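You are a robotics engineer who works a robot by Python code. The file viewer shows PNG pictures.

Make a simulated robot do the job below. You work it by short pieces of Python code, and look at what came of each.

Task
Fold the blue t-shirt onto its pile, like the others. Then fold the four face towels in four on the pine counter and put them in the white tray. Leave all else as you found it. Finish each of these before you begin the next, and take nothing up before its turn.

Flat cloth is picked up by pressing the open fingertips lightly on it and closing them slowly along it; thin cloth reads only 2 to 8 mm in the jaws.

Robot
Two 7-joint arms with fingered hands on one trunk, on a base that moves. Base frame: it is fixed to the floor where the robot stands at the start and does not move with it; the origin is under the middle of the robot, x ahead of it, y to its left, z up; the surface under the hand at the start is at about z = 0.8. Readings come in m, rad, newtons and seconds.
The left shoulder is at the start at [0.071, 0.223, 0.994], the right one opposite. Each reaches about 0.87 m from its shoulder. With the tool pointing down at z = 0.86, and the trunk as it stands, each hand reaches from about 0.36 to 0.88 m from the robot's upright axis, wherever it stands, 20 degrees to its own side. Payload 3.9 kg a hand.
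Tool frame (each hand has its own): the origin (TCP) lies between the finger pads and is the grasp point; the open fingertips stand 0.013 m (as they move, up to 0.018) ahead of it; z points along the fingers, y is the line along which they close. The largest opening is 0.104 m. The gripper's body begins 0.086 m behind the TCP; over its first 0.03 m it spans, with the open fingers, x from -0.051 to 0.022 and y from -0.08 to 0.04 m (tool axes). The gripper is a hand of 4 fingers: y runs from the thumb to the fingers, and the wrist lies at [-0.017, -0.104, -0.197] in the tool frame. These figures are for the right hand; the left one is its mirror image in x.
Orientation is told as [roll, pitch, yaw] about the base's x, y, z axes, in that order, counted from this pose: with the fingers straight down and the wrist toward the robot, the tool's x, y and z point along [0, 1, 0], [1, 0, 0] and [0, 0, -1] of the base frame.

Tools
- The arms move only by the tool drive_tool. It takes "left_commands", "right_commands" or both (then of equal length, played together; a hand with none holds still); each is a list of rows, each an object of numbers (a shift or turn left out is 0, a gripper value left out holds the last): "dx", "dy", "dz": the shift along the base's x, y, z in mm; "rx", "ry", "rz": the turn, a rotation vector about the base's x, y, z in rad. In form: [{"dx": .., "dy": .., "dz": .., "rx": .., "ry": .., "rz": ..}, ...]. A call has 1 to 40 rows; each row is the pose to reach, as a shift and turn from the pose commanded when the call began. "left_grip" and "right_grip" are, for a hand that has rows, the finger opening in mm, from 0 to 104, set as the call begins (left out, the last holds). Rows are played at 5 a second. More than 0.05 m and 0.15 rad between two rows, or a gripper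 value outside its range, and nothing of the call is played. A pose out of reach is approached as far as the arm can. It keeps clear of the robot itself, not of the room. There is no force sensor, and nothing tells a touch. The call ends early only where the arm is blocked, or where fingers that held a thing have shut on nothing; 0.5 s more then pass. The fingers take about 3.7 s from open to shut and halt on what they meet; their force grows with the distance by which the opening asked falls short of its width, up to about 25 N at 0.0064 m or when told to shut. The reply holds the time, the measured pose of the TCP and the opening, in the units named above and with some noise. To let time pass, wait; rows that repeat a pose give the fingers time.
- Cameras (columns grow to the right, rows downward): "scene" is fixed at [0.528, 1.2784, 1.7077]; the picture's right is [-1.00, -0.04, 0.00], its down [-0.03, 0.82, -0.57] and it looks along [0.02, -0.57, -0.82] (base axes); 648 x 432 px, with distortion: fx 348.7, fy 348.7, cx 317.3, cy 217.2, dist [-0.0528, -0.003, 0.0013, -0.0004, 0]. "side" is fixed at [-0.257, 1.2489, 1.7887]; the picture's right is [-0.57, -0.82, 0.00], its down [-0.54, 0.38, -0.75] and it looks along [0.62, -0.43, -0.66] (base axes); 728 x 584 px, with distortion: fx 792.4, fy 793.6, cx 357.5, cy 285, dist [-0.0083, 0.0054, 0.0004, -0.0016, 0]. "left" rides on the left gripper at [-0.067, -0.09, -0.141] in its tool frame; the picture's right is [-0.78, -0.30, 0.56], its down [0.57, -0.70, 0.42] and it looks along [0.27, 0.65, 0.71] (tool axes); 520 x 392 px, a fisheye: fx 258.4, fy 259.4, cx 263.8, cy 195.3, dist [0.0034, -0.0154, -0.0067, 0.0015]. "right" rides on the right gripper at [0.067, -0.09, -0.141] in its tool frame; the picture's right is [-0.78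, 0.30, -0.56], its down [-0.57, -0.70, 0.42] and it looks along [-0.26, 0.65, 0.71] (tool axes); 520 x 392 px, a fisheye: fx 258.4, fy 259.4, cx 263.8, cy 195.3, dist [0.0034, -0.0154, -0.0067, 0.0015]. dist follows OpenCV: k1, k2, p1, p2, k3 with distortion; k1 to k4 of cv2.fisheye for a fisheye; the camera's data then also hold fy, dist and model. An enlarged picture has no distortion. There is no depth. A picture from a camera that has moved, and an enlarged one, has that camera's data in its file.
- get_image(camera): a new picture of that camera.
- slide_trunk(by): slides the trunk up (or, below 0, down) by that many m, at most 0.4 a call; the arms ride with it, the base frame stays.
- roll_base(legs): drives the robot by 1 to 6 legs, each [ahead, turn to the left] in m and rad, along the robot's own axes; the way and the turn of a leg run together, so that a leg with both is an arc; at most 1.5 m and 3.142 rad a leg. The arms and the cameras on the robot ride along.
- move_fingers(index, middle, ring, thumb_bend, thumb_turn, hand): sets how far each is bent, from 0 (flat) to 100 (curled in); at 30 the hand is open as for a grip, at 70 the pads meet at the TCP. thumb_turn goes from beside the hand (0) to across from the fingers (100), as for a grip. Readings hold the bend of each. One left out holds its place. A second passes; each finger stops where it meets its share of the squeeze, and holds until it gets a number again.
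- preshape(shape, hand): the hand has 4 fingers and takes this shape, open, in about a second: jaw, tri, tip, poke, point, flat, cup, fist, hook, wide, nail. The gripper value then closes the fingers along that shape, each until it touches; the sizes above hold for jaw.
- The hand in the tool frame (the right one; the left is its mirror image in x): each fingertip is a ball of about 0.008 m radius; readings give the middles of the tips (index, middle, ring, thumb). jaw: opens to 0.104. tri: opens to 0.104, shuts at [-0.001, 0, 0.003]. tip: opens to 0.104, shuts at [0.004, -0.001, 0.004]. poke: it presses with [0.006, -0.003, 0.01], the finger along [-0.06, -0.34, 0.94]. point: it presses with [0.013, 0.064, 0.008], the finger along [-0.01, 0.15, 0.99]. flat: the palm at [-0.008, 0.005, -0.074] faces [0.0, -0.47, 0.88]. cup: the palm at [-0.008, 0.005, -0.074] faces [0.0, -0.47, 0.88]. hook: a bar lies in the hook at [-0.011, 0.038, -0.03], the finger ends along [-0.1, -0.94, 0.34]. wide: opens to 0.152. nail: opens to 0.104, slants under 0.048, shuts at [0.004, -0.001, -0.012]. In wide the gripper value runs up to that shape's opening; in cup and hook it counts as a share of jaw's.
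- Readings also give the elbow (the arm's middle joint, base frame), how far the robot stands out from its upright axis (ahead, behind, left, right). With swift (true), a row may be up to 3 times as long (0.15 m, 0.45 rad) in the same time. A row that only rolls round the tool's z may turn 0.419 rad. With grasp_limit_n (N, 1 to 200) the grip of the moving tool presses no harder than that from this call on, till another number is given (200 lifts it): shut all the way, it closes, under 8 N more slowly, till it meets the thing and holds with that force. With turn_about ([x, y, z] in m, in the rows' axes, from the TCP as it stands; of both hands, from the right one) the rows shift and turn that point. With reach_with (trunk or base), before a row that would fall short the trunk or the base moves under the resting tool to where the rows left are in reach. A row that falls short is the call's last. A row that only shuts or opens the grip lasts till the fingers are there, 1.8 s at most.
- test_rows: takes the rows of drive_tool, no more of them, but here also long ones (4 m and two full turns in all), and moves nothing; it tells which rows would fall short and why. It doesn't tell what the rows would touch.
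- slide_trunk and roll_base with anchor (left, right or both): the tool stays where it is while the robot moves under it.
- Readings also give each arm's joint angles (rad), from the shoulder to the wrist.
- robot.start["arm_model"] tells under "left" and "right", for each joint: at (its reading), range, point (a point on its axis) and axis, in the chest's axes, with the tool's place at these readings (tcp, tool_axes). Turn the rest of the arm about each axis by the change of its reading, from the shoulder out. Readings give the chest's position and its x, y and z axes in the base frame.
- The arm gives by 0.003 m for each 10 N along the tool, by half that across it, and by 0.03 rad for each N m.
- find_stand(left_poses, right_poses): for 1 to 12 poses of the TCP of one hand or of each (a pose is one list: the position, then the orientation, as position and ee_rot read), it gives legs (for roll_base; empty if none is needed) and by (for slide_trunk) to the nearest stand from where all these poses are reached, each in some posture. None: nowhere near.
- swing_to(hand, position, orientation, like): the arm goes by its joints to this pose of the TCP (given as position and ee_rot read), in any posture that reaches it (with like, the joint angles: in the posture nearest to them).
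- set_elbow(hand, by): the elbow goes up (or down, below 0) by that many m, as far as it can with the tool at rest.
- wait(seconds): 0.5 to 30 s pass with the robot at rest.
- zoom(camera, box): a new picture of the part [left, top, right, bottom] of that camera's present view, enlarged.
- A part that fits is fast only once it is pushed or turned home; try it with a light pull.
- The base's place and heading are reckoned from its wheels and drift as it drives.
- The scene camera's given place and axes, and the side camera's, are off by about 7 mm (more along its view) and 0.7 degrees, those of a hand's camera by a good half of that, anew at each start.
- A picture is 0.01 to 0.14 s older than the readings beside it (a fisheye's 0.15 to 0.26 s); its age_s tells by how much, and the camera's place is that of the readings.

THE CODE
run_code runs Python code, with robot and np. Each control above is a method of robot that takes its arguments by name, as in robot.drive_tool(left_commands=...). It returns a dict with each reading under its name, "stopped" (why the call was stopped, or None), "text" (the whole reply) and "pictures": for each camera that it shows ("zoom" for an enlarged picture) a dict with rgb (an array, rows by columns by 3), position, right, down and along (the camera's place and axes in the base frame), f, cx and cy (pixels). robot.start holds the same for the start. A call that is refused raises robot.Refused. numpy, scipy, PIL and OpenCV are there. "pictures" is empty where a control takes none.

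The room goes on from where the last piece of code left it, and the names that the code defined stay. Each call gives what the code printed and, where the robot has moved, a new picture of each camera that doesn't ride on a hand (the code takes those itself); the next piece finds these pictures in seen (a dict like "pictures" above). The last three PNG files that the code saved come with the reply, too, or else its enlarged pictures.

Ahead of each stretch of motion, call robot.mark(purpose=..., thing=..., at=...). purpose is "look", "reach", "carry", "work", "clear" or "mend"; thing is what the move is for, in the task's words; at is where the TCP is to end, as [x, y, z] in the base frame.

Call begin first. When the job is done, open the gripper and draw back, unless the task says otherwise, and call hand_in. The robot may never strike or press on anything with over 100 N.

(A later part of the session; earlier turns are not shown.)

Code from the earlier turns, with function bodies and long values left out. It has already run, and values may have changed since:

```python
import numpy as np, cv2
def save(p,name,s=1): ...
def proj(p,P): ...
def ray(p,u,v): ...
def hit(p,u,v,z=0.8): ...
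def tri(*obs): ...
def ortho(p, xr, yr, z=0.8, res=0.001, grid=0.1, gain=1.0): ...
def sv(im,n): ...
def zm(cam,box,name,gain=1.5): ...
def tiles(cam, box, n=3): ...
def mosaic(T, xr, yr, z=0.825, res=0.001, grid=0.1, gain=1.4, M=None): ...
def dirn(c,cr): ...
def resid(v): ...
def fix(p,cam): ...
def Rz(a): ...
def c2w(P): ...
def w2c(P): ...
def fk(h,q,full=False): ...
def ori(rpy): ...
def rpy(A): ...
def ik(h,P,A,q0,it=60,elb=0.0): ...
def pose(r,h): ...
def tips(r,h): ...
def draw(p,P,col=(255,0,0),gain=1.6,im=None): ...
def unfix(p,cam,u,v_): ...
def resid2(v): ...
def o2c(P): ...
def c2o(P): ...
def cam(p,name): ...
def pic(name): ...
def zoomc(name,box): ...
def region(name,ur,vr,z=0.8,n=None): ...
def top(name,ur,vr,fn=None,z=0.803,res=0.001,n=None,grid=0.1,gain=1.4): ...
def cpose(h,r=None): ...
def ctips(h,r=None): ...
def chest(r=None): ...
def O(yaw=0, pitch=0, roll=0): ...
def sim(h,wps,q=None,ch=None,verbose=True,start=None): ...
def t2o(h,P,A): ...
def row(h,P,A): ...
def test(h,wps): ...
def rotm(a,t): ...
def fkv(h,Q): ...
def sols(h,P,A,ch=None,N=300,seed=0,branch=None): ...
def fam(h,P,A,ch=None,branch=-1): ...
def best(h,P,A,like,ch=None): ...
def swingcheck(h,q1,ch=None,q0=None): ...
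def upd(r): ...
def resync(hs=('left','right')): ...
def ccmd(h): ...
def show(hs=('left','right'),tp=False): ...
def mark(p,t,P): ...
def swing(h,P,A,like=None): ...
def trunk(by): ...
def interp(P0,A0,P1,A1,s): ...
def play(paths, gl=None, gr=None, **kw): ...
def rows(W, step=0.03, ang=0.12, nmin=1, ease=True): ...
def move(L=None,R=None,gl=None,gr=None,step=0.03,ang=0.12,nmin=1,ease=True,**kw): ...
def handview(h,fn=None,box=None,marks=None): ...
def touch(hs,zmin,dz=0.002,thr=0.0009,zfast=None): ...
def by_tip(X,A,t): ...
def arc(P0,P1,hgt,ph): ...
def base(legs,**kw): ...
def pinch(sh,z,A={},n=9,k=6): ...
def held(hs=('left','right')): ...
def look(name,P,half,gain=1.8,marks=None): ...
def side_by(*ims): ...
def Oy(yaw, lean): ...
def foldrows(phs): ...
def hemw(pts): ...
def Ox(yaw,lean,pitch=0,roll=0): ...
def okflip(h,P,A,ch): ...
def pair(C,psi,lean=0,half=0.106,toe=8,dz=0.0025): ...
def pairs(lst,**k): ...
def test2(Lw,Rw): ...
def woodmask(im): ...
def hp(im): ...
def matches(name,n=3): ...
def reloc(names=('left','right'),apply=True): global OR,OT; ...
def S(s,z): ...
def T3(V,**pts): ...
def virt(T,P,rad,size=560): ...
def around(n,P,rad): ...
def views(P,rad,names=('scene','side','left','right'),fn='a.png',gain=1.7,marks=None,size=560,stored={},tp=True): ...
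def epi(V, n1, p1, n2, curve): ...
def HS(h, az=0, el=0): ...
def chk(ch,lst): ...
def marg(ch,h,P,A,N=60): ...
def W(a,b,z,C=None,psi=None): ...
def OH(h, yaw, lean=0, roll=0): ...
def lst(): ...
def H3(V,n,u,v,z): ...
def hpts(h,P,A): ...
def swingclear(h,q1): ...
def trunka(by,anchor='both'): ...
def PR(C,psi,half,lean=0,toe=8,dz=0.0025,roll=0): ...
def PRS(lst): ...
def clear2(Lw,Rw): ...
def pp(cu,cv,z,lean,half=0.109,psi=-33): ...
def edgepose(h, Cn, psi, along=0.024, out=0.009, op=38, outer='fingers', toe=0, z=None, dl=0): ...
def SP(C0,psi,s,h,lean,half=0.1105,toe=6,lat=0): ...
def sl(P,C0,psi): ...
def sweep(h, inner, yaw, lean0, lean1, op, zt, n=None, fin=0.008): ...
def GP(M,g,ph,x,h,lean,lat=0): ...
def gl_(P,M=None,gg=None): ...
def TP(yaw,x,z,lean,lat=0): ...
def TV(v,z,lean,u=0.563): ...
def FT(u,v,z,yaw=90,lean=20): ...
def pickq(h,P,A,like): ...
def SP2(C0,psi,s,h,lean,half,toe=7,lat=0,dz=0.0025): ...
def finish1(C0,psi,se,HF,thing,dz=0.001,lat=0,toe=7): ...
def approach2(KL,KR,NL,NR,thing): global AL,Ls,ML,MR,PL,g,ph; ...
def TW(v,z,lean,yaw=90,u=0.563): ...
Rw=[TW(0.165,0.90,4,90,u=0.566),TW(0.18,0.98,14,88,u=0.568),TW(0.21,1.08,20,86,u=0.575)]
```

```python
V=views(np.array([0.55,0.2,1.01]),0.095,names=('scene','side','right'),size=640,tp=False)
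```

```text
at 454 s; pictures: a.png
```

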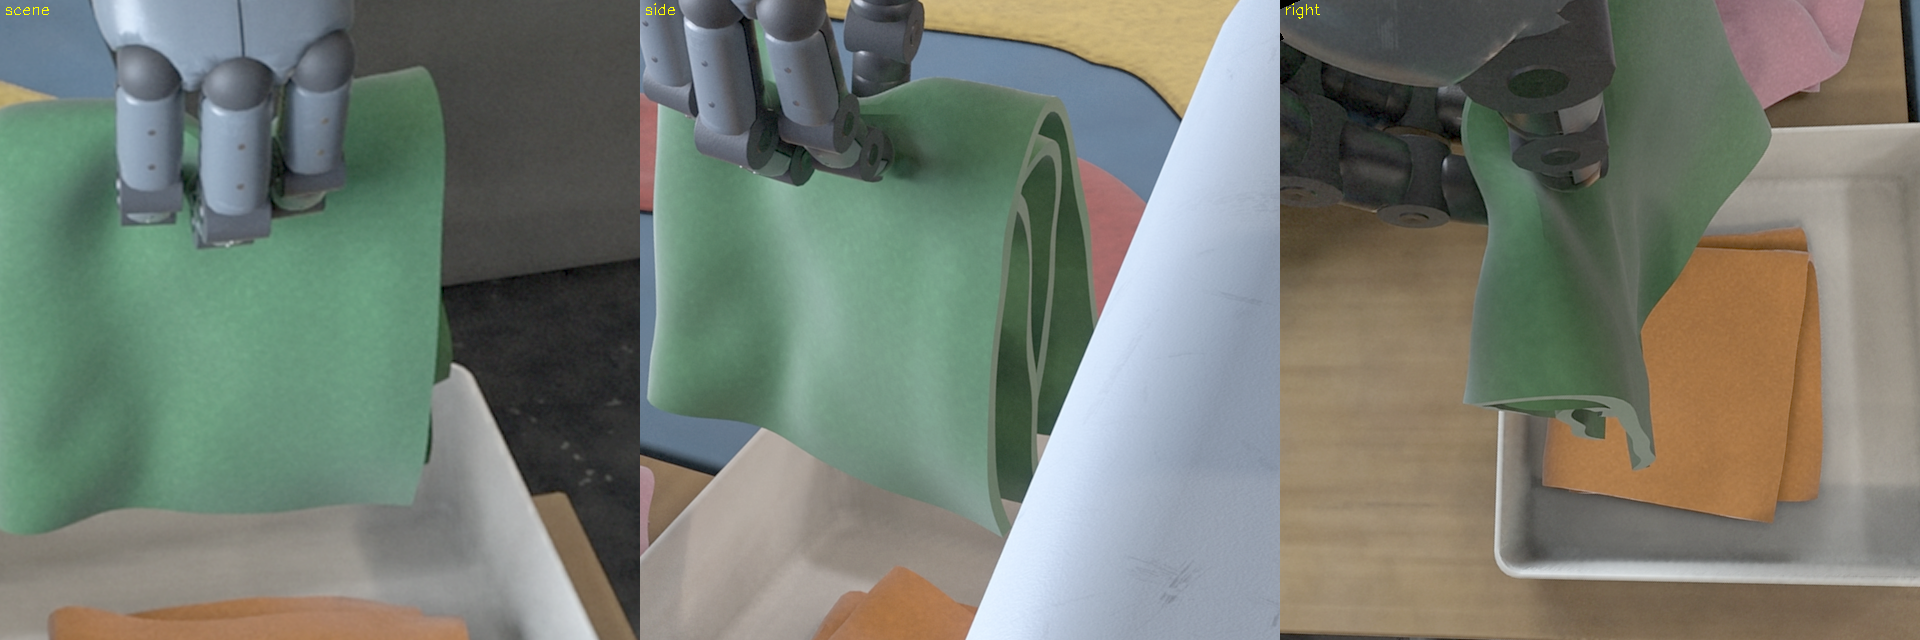

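```python
print(cpose('right')[0])
print('outer left near');T3(V,scene=(412,505),side=(1005,536))
print('spine near');T3(V,scene=(420,68),side=(1052,97))
for nm,s in [('c2',(430,462)),('c3',(450,378))]:
    for r_ in [(1605,438),(1635,470),(1655,462),(1585,438),(1575,425)]:
        print(nm,r_,end=' ');T3(V,scene=s,right=r_)
V2=views(np.array([0.63,0.2,1.0]),0.09,names=('scene','side','right'),size=640,tp=False,fn='b.png')
V3=views(np.array([0.50,0.19,0.97]),0.045,names=('scene','side','right'),size=640,tp=False,fn='c.png')
```

```text
[0.5752 0.2103 1.0794]
outer left near
[0.5259 0.2184 0.9501] res mm [0.6 0.6]
spine near
[0.5206 0.2002 1.0942] res mm [0.2 0.2]
c2 (1605, 438) [0.5173 0.2035 0.9531] res mm [1.1 1.1]
c2 (1635, 470) [0.51   0.1921 0.9429] res mm [2.7 2.7]
c2 (1655, 462) [0.5108 0.1856 0.9382] res mm [0.2 0.2]
c2 (1585, 438) [0.518  0.2098 0.9579] res mm [0. 0.]
c2 (1575, 425) [0.5208 0.2136 0.9614] res mm [1.6 1.6]
c3 (1605, 438) [0.5134 0.2014 0.9831] res mm [3.5 3.5]
c3 (1635, 470) [0.5069 0.1911 0.9742] res mm [0.1 0.1]
c3 (1655, 462) [0.5075 0.1853 0.9703] res mm [2.4 2.4]
c3 (1585, 438) [0.5141 0.2071 0.9872] res mm [2.5 2.5]
c3 (1575, 425) [0.5165 0.2104 0.9903] res mm [3.9 3.9]
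at 454 s; pictures: b.png, c.png
```

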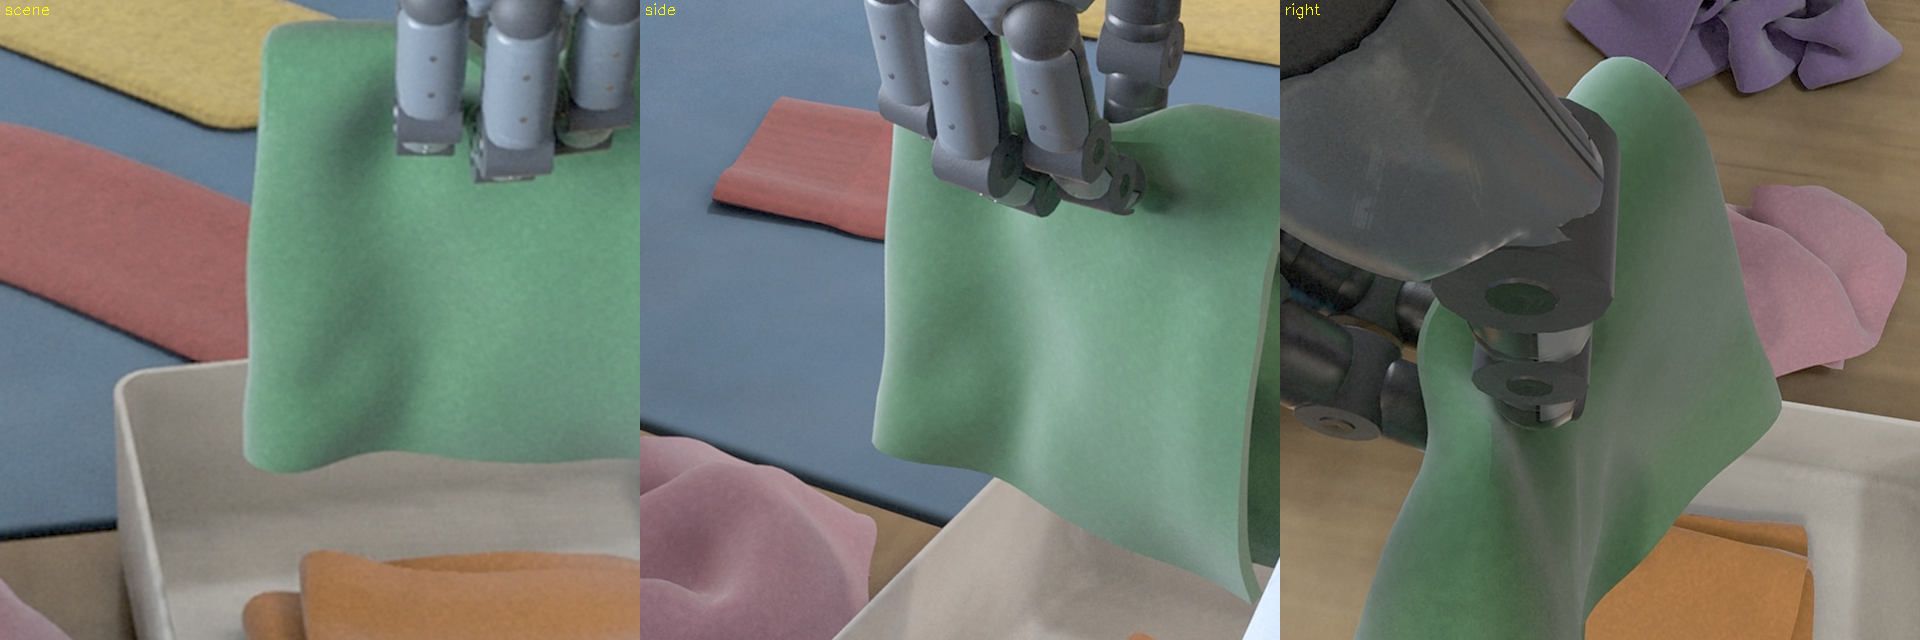

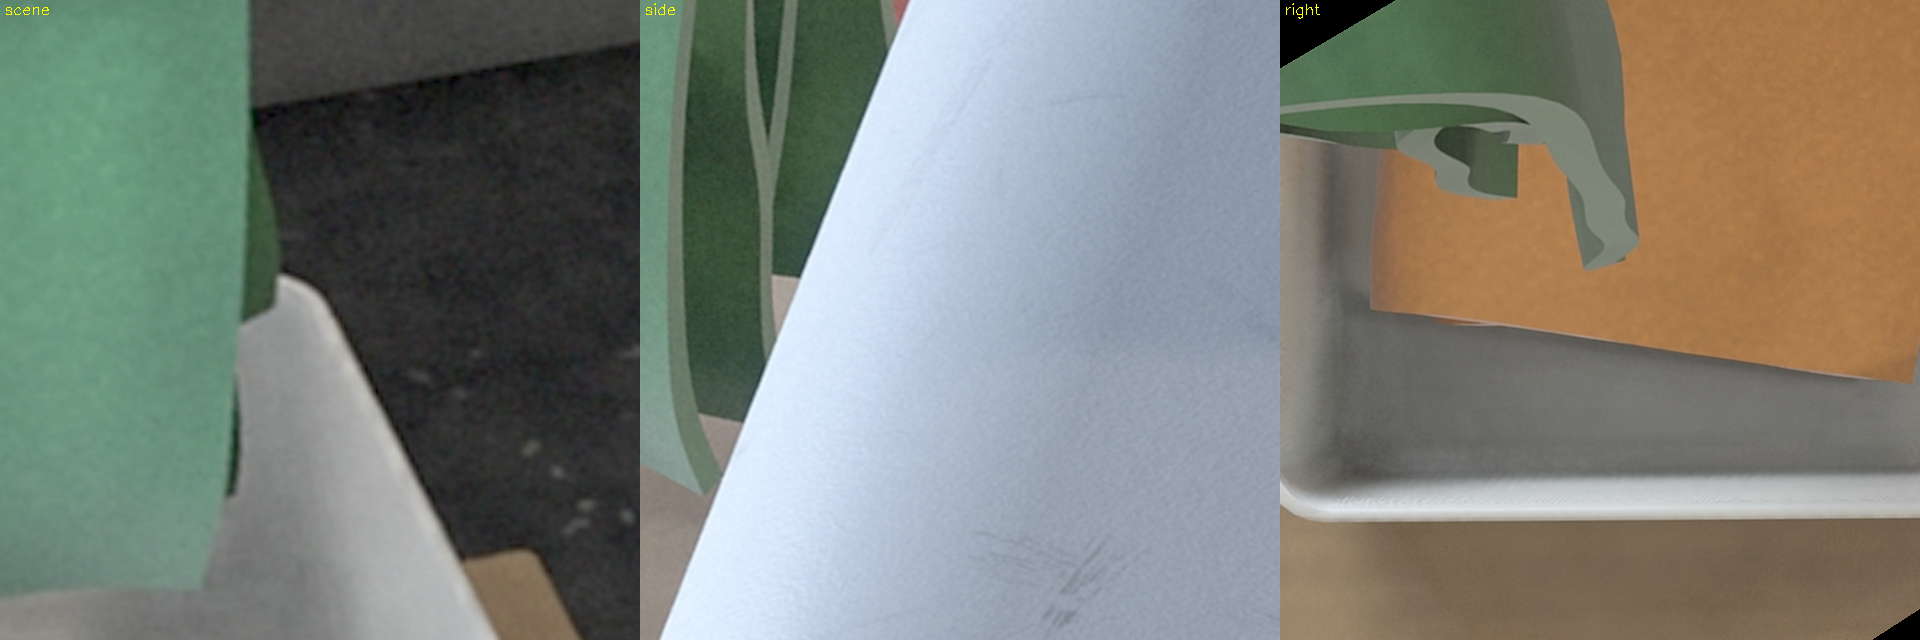

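```python
uu=0.558
Rw=[TW(0.135,1.025,18,92,u=0.565),TW(0.099,0.98,16,95,u=uu),TW(0.094,0.955,16,95,u=uu),TW(0.102,0.939,17,95,u=uu),TW(0.126,0.916,18,94,u=uu)]
mark('carry','green face towel',TW(0.187,0.855,15,u=uu)[0])
test('right',Rw)
move(R=Rw,step=0.018)
held(['right']);show(['right'])
V=views(np.array([0.555,0.13,0.86]),0.11,names=('scene','side','right'),size=640,tp=False)
```

```text
right every row is in reach
right fingertips at the last pose, as now bent (base frame): [[0.554, 0.258, 0.91], [0.573, 0.264, 0.91], [0.592, 0.266, 0.913], [0.568, 0.242, 0.917]]
right gap 0.0076 thumb to index, middle mm [22.  24.3] [69.0, 68.0, 70.0, 67.0, 100.0] (empty 12.7, 15.0)
right t 457.0 [0.558  0.1266 0.9159] err mm [ 0.   0.6 -0.1] rot [-0.004 -0.004  0.001] gap 0.0076 [69.0, 68.0, 70.0, 67.0, 100.0] q [0.387, 1.939, -1.215, 1.639, 2.445, -0.885, -2.014]
at 461 s; pictures: scene, side, a.png
```

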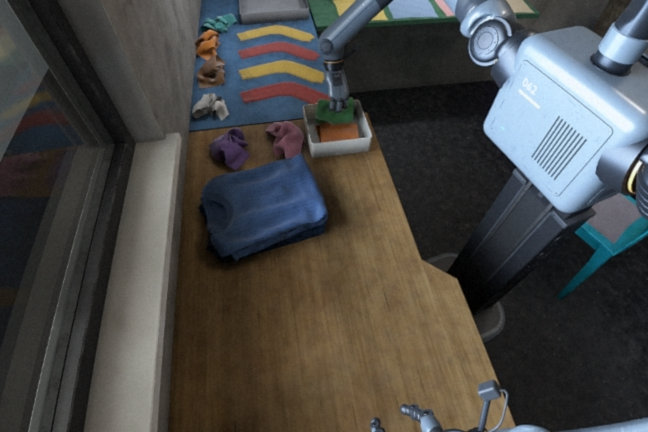

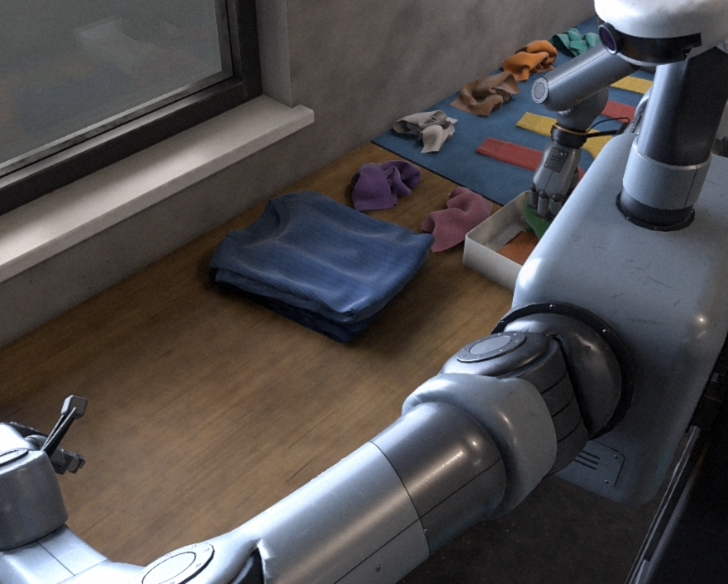

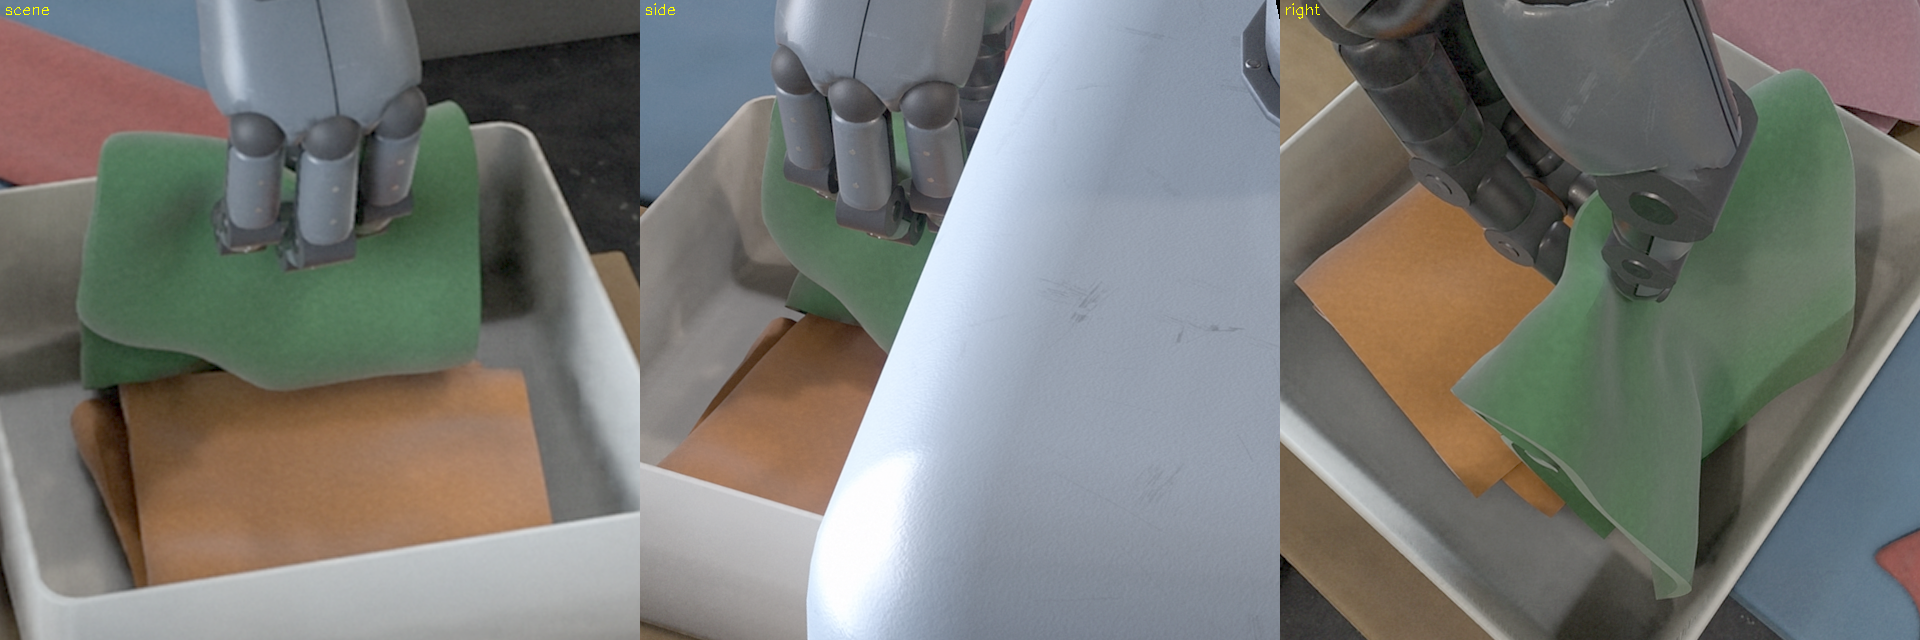

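```python
T3(V,scene=(85,388),side=(785,307))
epi(V,'scene',(78,305),'side',[(762,200),(775,245),(800,272),(830,290)])
T3(V,scene=(480,362),right=(1452,388))
V=views(np.array([0.62,0.10,0.835]),0.05,names=('scene','side','right'),size=640,tp=False)
V2=views(np.array([0.51,0.09,0.84]),0.06,names=('right',),size=800,tp=False,fn='b.png')
```

```text
[0.6345 0.1086 0.8266] res mm [0. 0.]
(78, 305) [0.6366 0.1167 0.871 ] res 0.1 [766. 215.]
[0.5053 0.1554 0.8527] res mm [0.6 0.6]
at 461 s; pictures: a.png, b.png
```

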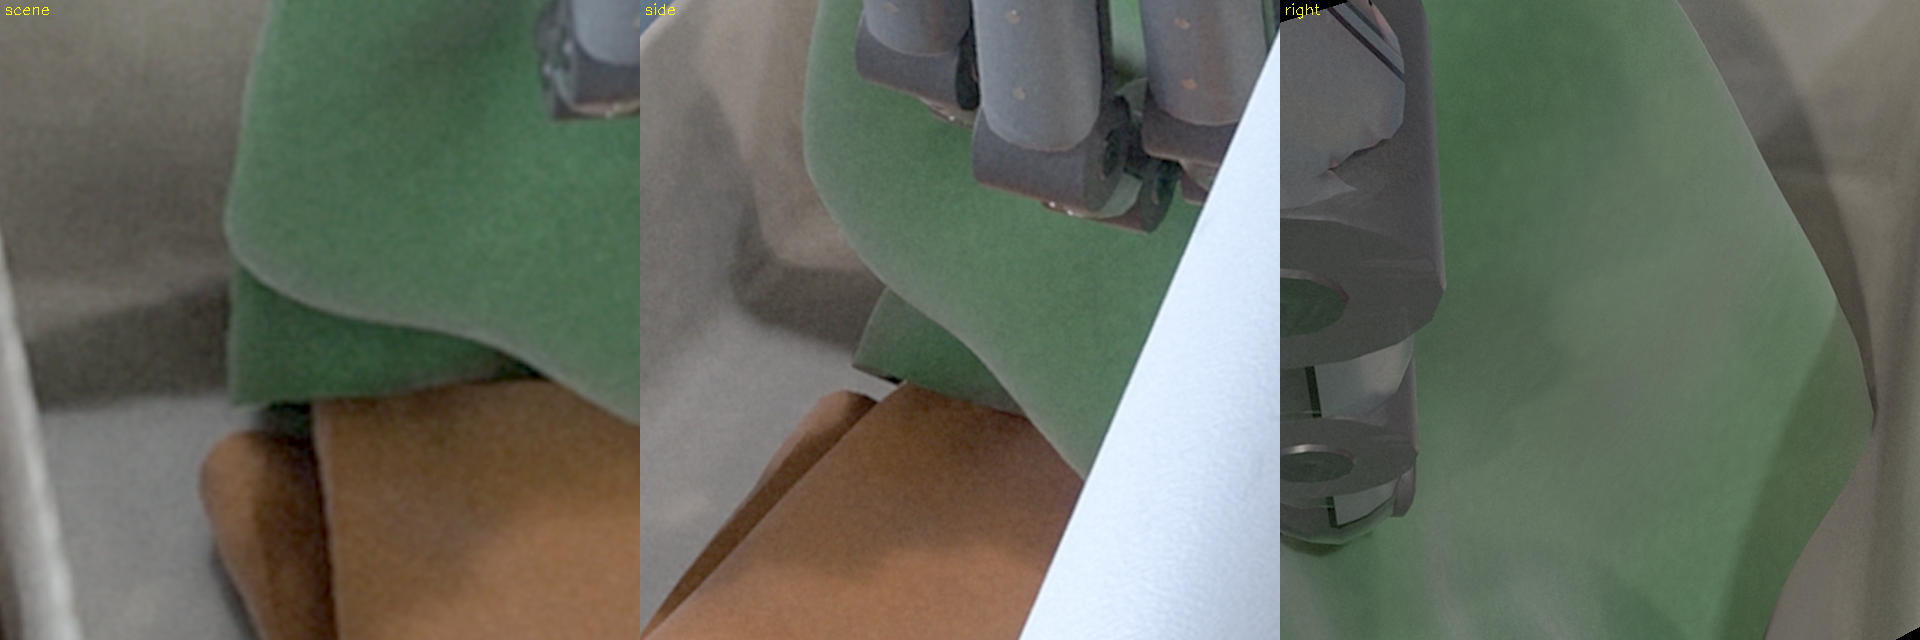

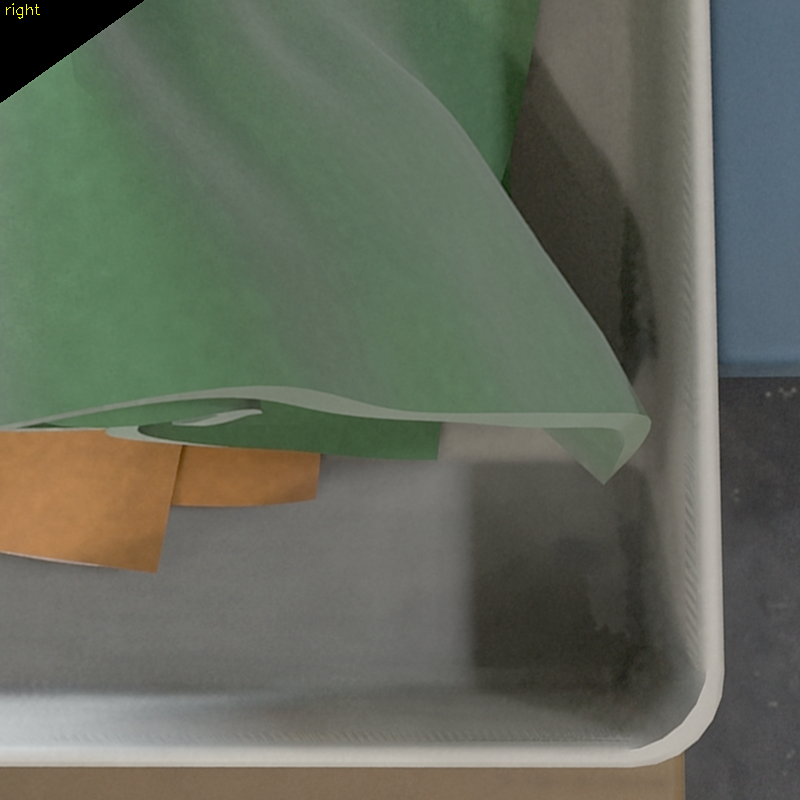

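```python
Rw=[TW(0.16,0.921,15,92,u=0.56),TW(0.19,0.914,11,90,u=0.561),TW(0.203,0.893,8,90,u=0.562),TW(0.203,0.872,6,90,u=0.562)]
test('right',Rw)
move(R=Rw,step=0.016)
held(['right']);show(['right'])
V=views(np.array([0.565,0.17,0.85]),0.11,names=('scene','side','right'),size=640,tp=False)
```

```text
right every row is in reach
right fingertips at the last pose, as now bent (base frame): [[0.543, 0.336, 0.868], [0.561, 0.339, 0.868], [0.581, 0.339, 0.87], [0.554, 0.317, 0.871]]
right gap 0.0059 thumb to index, middle mm [22.8 24.1] [67.0, 67.0, 70.0, 68.0, 100.0] (empty 12.7, 15.0)
right t 463.4 [0.5619 0.2039 0.871 ] err mm [-0.1  0.9 -1. ] rot [-0.    -0.002 -0.001] gap 0.0059 [67.0, 67.0, 70.0, 68.0, 100.0] q [0.37, 1.805, -1.206, 1.599, 2.625, -0.88, -2.059]
at 463 s; pictures: scene, side, a.png
```

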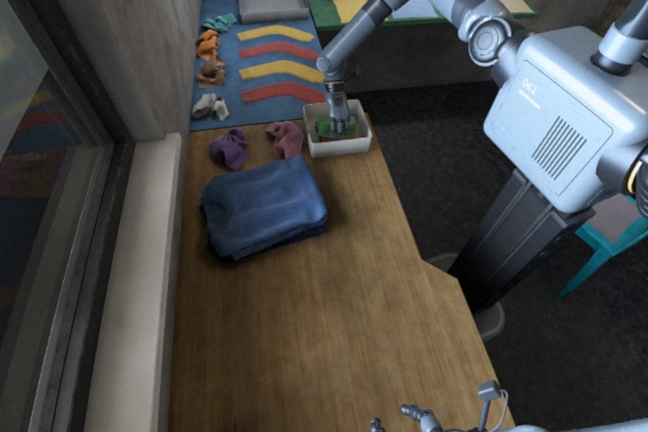

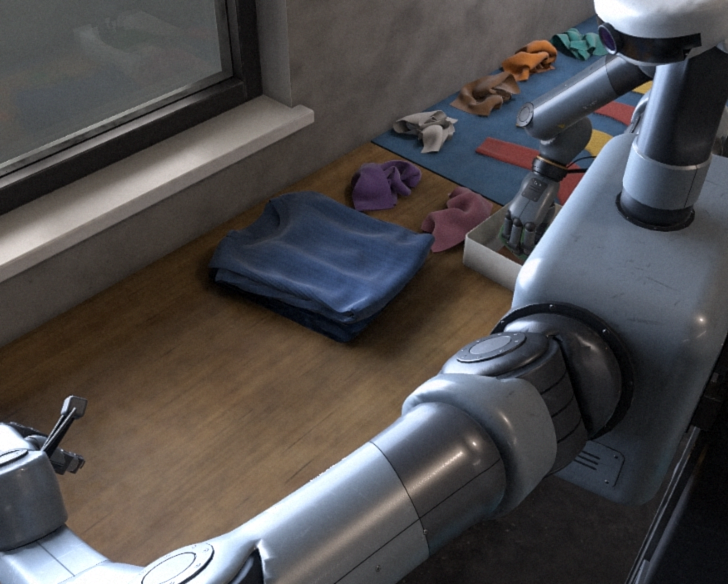

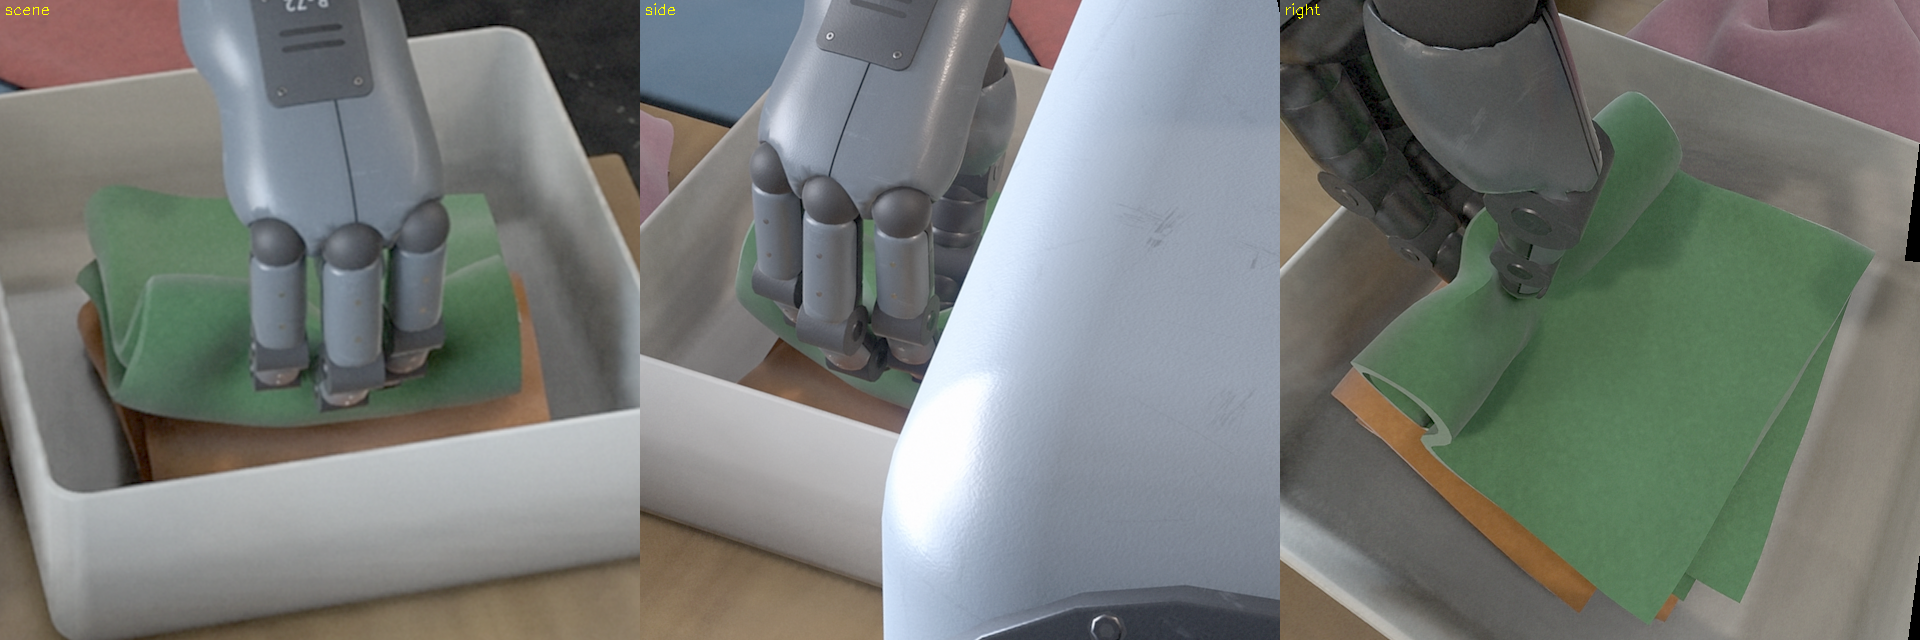

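```python
Rw=[TW(*x,u=0.562) for x in [(0.203,0.872,7,90),(0.202,0.871,8,90),(0.2,0.871,8,90),(0.198,0.871,8,90),(0.197,0.871,8,90),(0.197,0.872,8,90)]]
mark('clear','green face towel',TW(0.21,0.95,10,u=0.562)[0])
play({'right':Rw},gr=36)
show(['right'],tp=True)
V=views(np.array([0.565,0.17,0.85]),0.11,names=('scene','side','right'),size=640,tp=False)
```

```text
right t 465.8 [0.5618 0.1974 0.8718] err mm [-0.2  0.4 -0.2] rot [ 0.002  0.002 -0.002] gap 0.0367 [56.0, 56.0, 56.0, 56.0, 100.0] q [0.374, 1.812, -1.208, 1.611, 2.585, -0.864, -2.025]
    tips [[0.0087, 0.0263, 0.004], [-0.0107, 0.0261, 0.0043], [-0.0323, 0.0258, -0.0001], [-0.0005, -0.0267, 0.0023]] z [0.8642 0.8639 0.8683 0.8732]
at 466 s; pictures: scene, side, a.png
```

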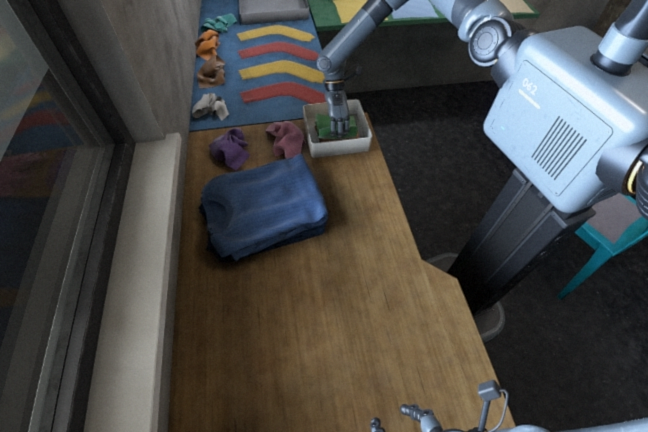

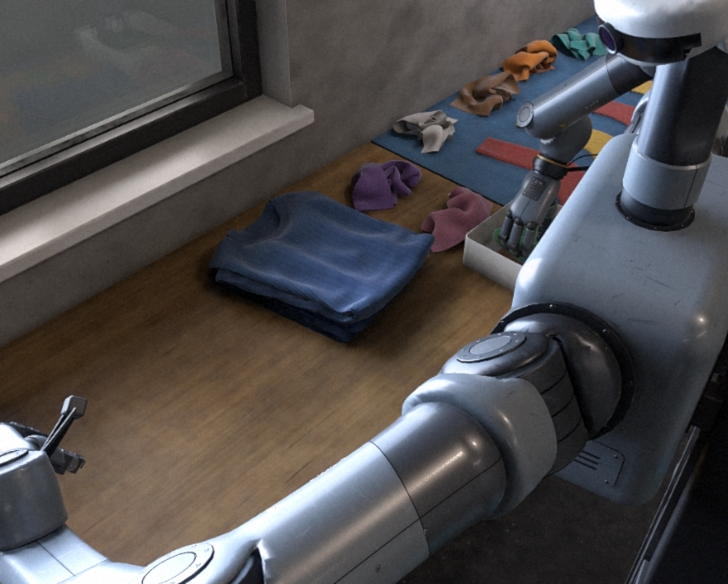

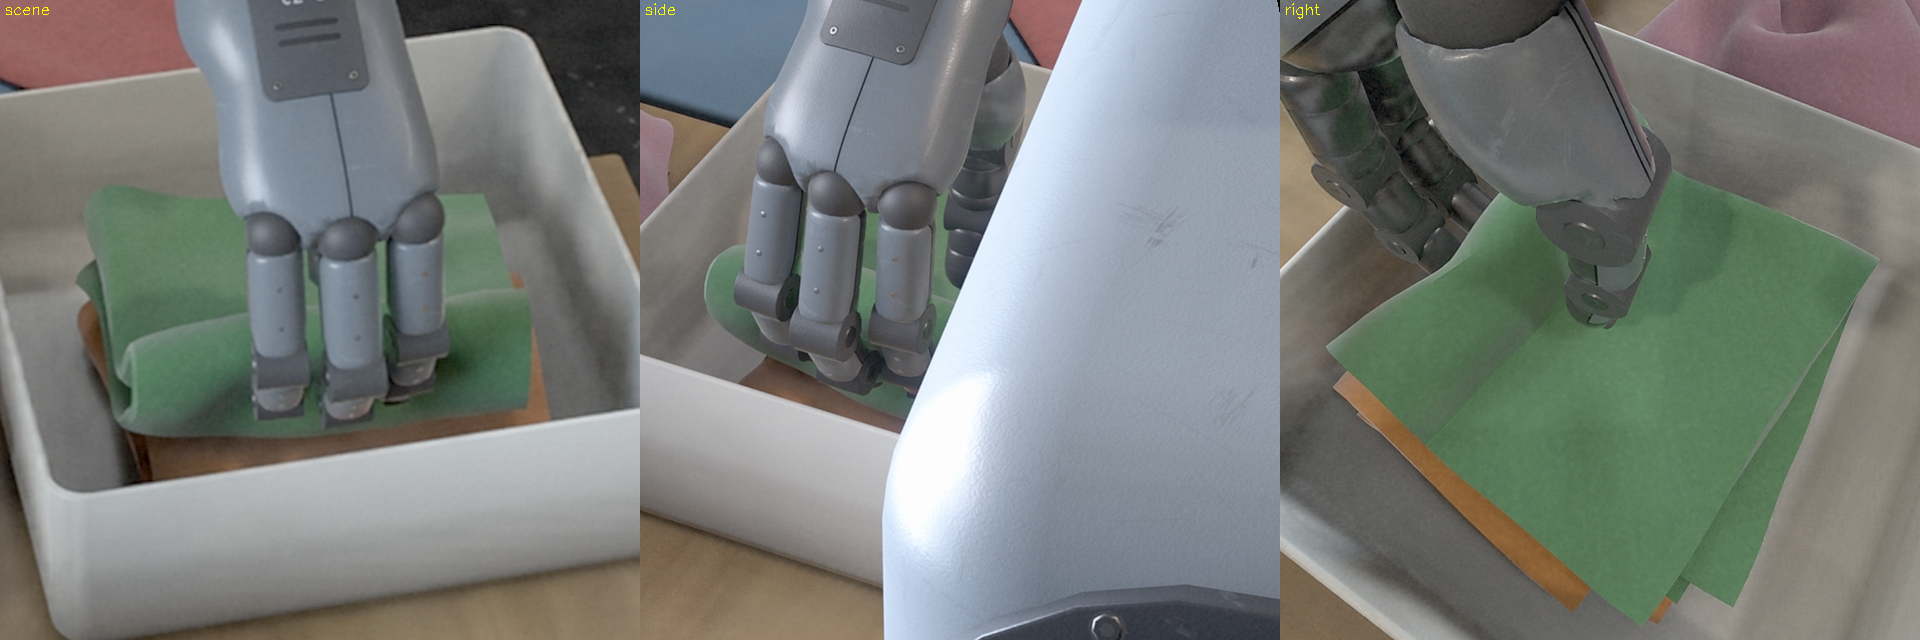

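```python
Rw=[TW(0.2,0.888,8,90,u=0.562),TW(0.207,0.912,10,88,u=0.564),TW(0.215,0.97,14,78,u=0.585)]
mark('clear','green face towel',Rw[-1][0])
move(R=Rw,step=0.02)
show(['right'])
V=views(np.array([0.565,0.16,0.84]),0.12,names=('scene','side','right'),size=640,tp=False)
```

```text
right t 467.8 [0.5852 0.2151 0.9701] err mm [0.2 0.1 0.1] rot [0.001 0.002 0.002] gap 0.0367 [56.0, 56.0, 56.0, 56.0, 100.0] q [0.424, 2.08, -1.1, 1.892, 2.485, -0.799, -1.588]
at 468 s; pictures: scene, side, a.png
```

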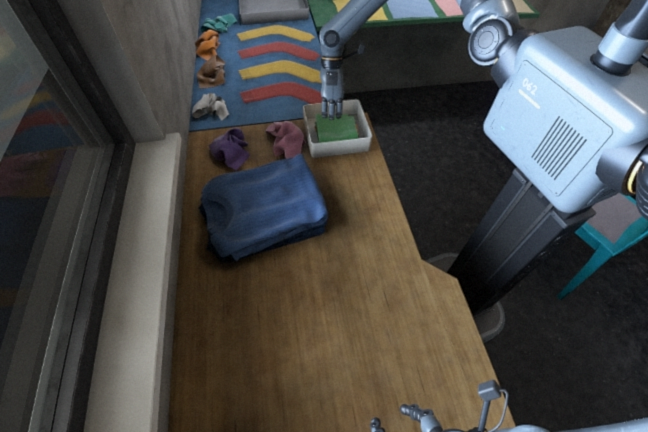

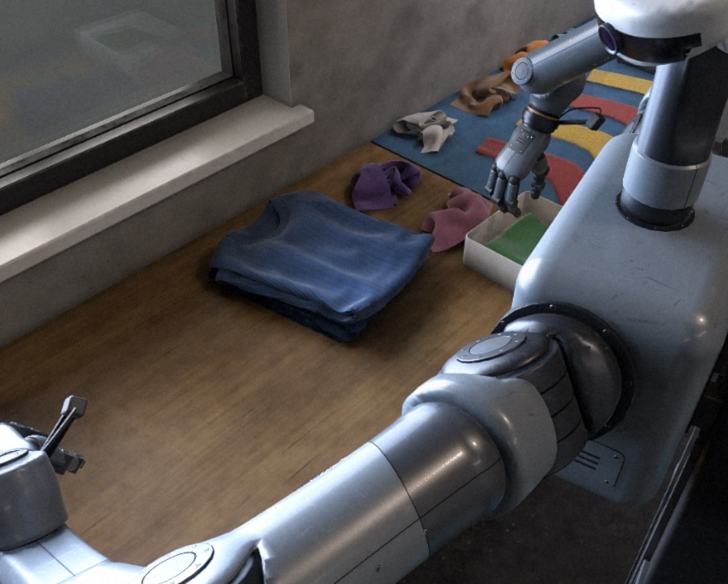

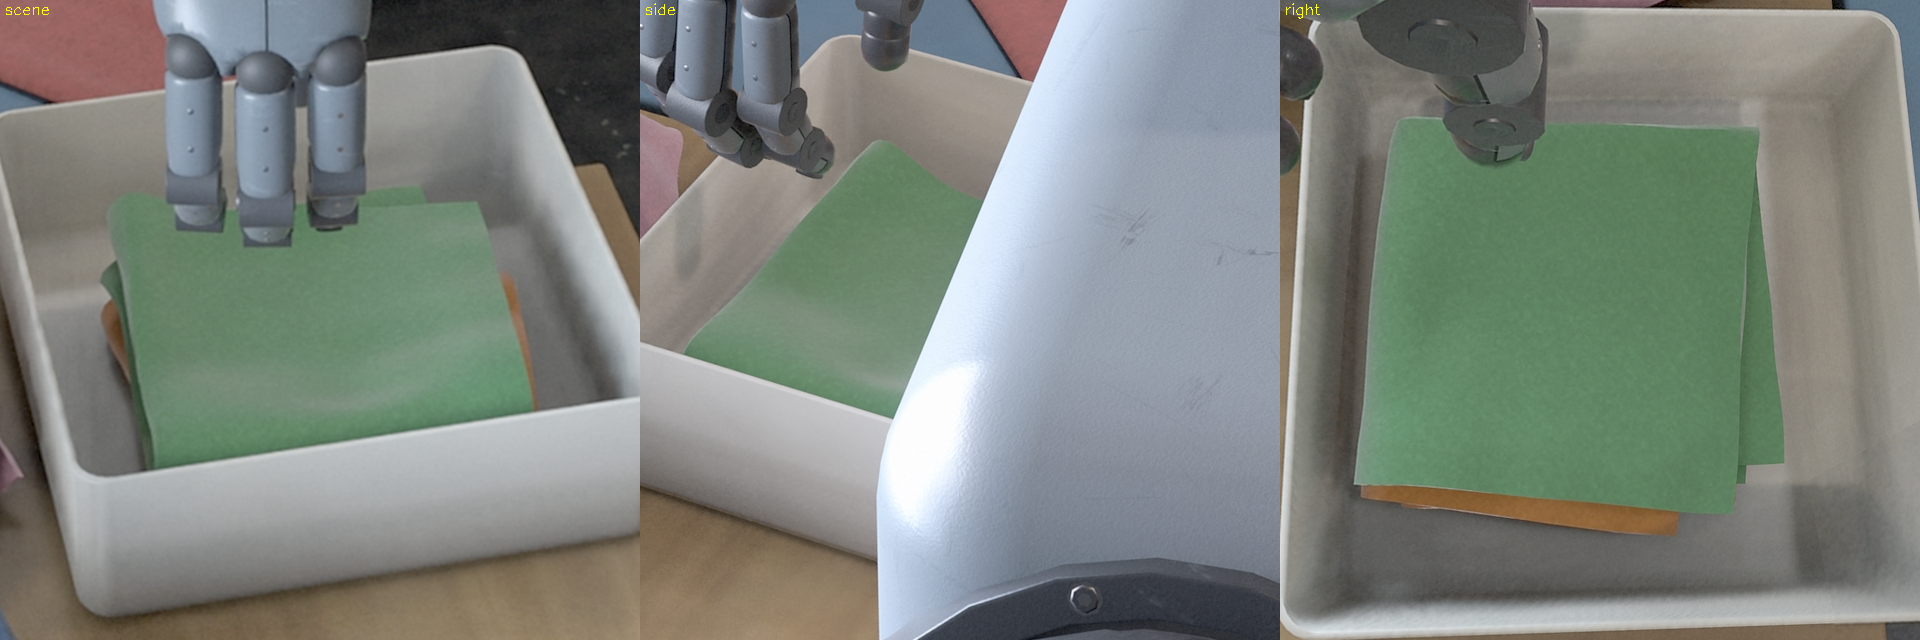

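```python
T3(V,scene=(477,203),right=(1733,515))
T3(V,scene=(422,187),right=(1784,463))
T3(V,scene=(118,197),right=(1758,128),side=(878,142))
epi(V,'side',(688,345),'right',[(1400,118),(1385,160),(1370,280)])
epi(V,'right',(1356,484),'scene',[(477,203),(505,290),(533,405),(540,440)])
epi(V,'right',(1420,486),'scene',[(477,203),(505,290),(533,405),(540,440)])
epi(V,'right',(1550,498),'scene',[(477,203),(505,290),(533,405),(540,440)])
V=views(np.array([0.75,0.17,0.82]),0.125,names=('scene','side','right'),size=640,tp=False)
TP0={n:around(n,np.array([0.75,0.17,0.82]),0.13) for n in ('scene','side','right')}
```

```text
[0.4932 0.1148 0.8479] res mm [0.6 0.6]
[0.5105 0.0946 0.8432] res mm [1.1 1.1]
[0.6302 0.1027 0.8656] res mm [0.4 0.9 1.2]
(688, 345) [0.6391 0.2344 0.8539] res 0.3 [1400.  118.]
(1356, 484) [0.5059 0.2419 0.8602] res 0.1 [532. 400.]
(1420, 486) [0.505  0.22   0.8663] res 0.0 [519. 348.]
(1550, 498) [0.5007 0.1782 0.865 ] res 0.1 [500. 276.]
at 468 s; pictures: a.png
```

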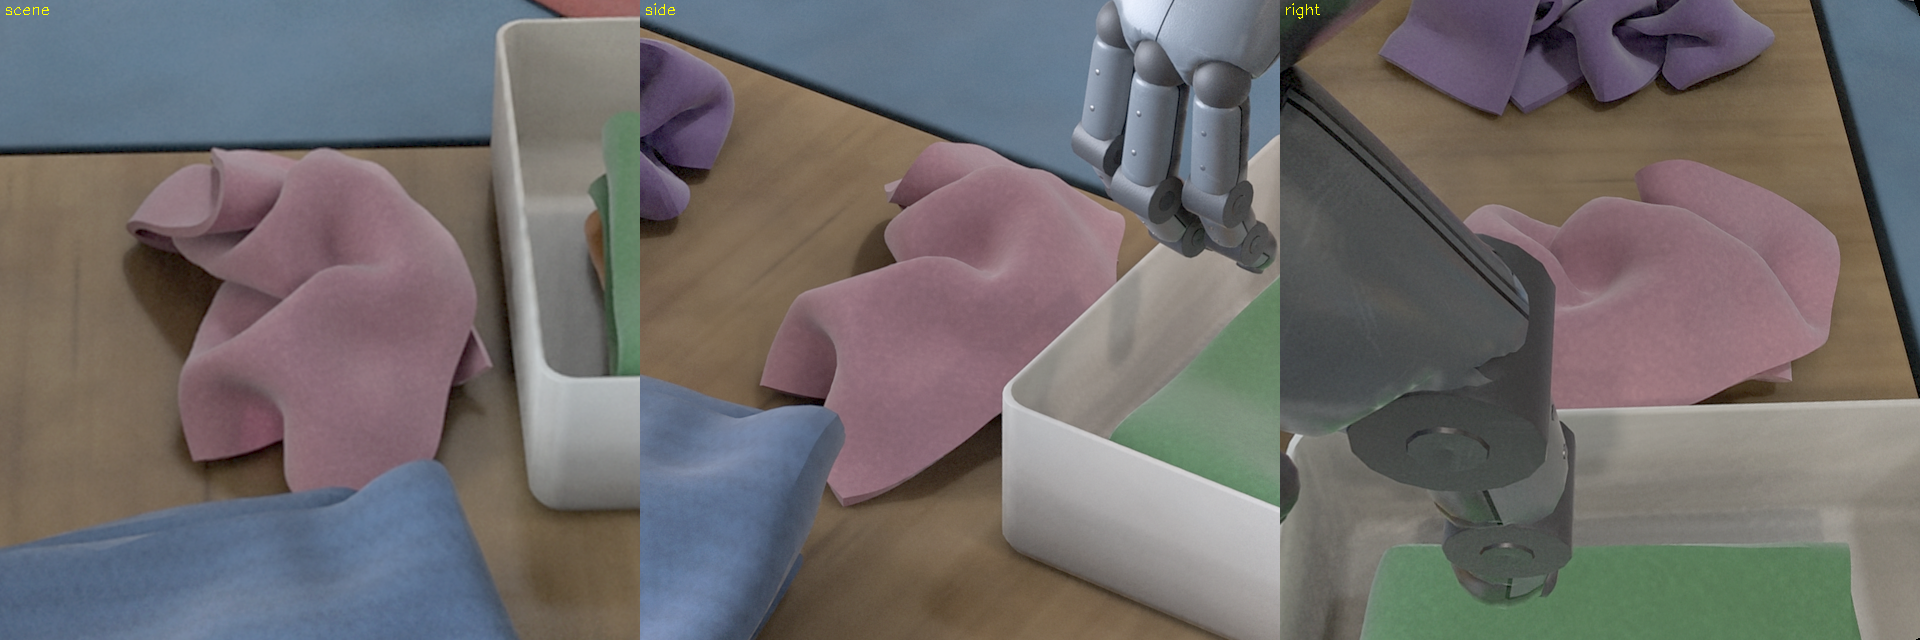

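```python
V=views(np.array([0.80,0.12,0.83]),0.06,names=('scene','side','right'),size=640,tp=False)
V2=views(np.array([0.75,0.24,0.815]),0.07,names=('scene','side','left'),size=640,tp=False,fn='b.png')
```

```text
at 468 s; pictures: a.png, b.png
```

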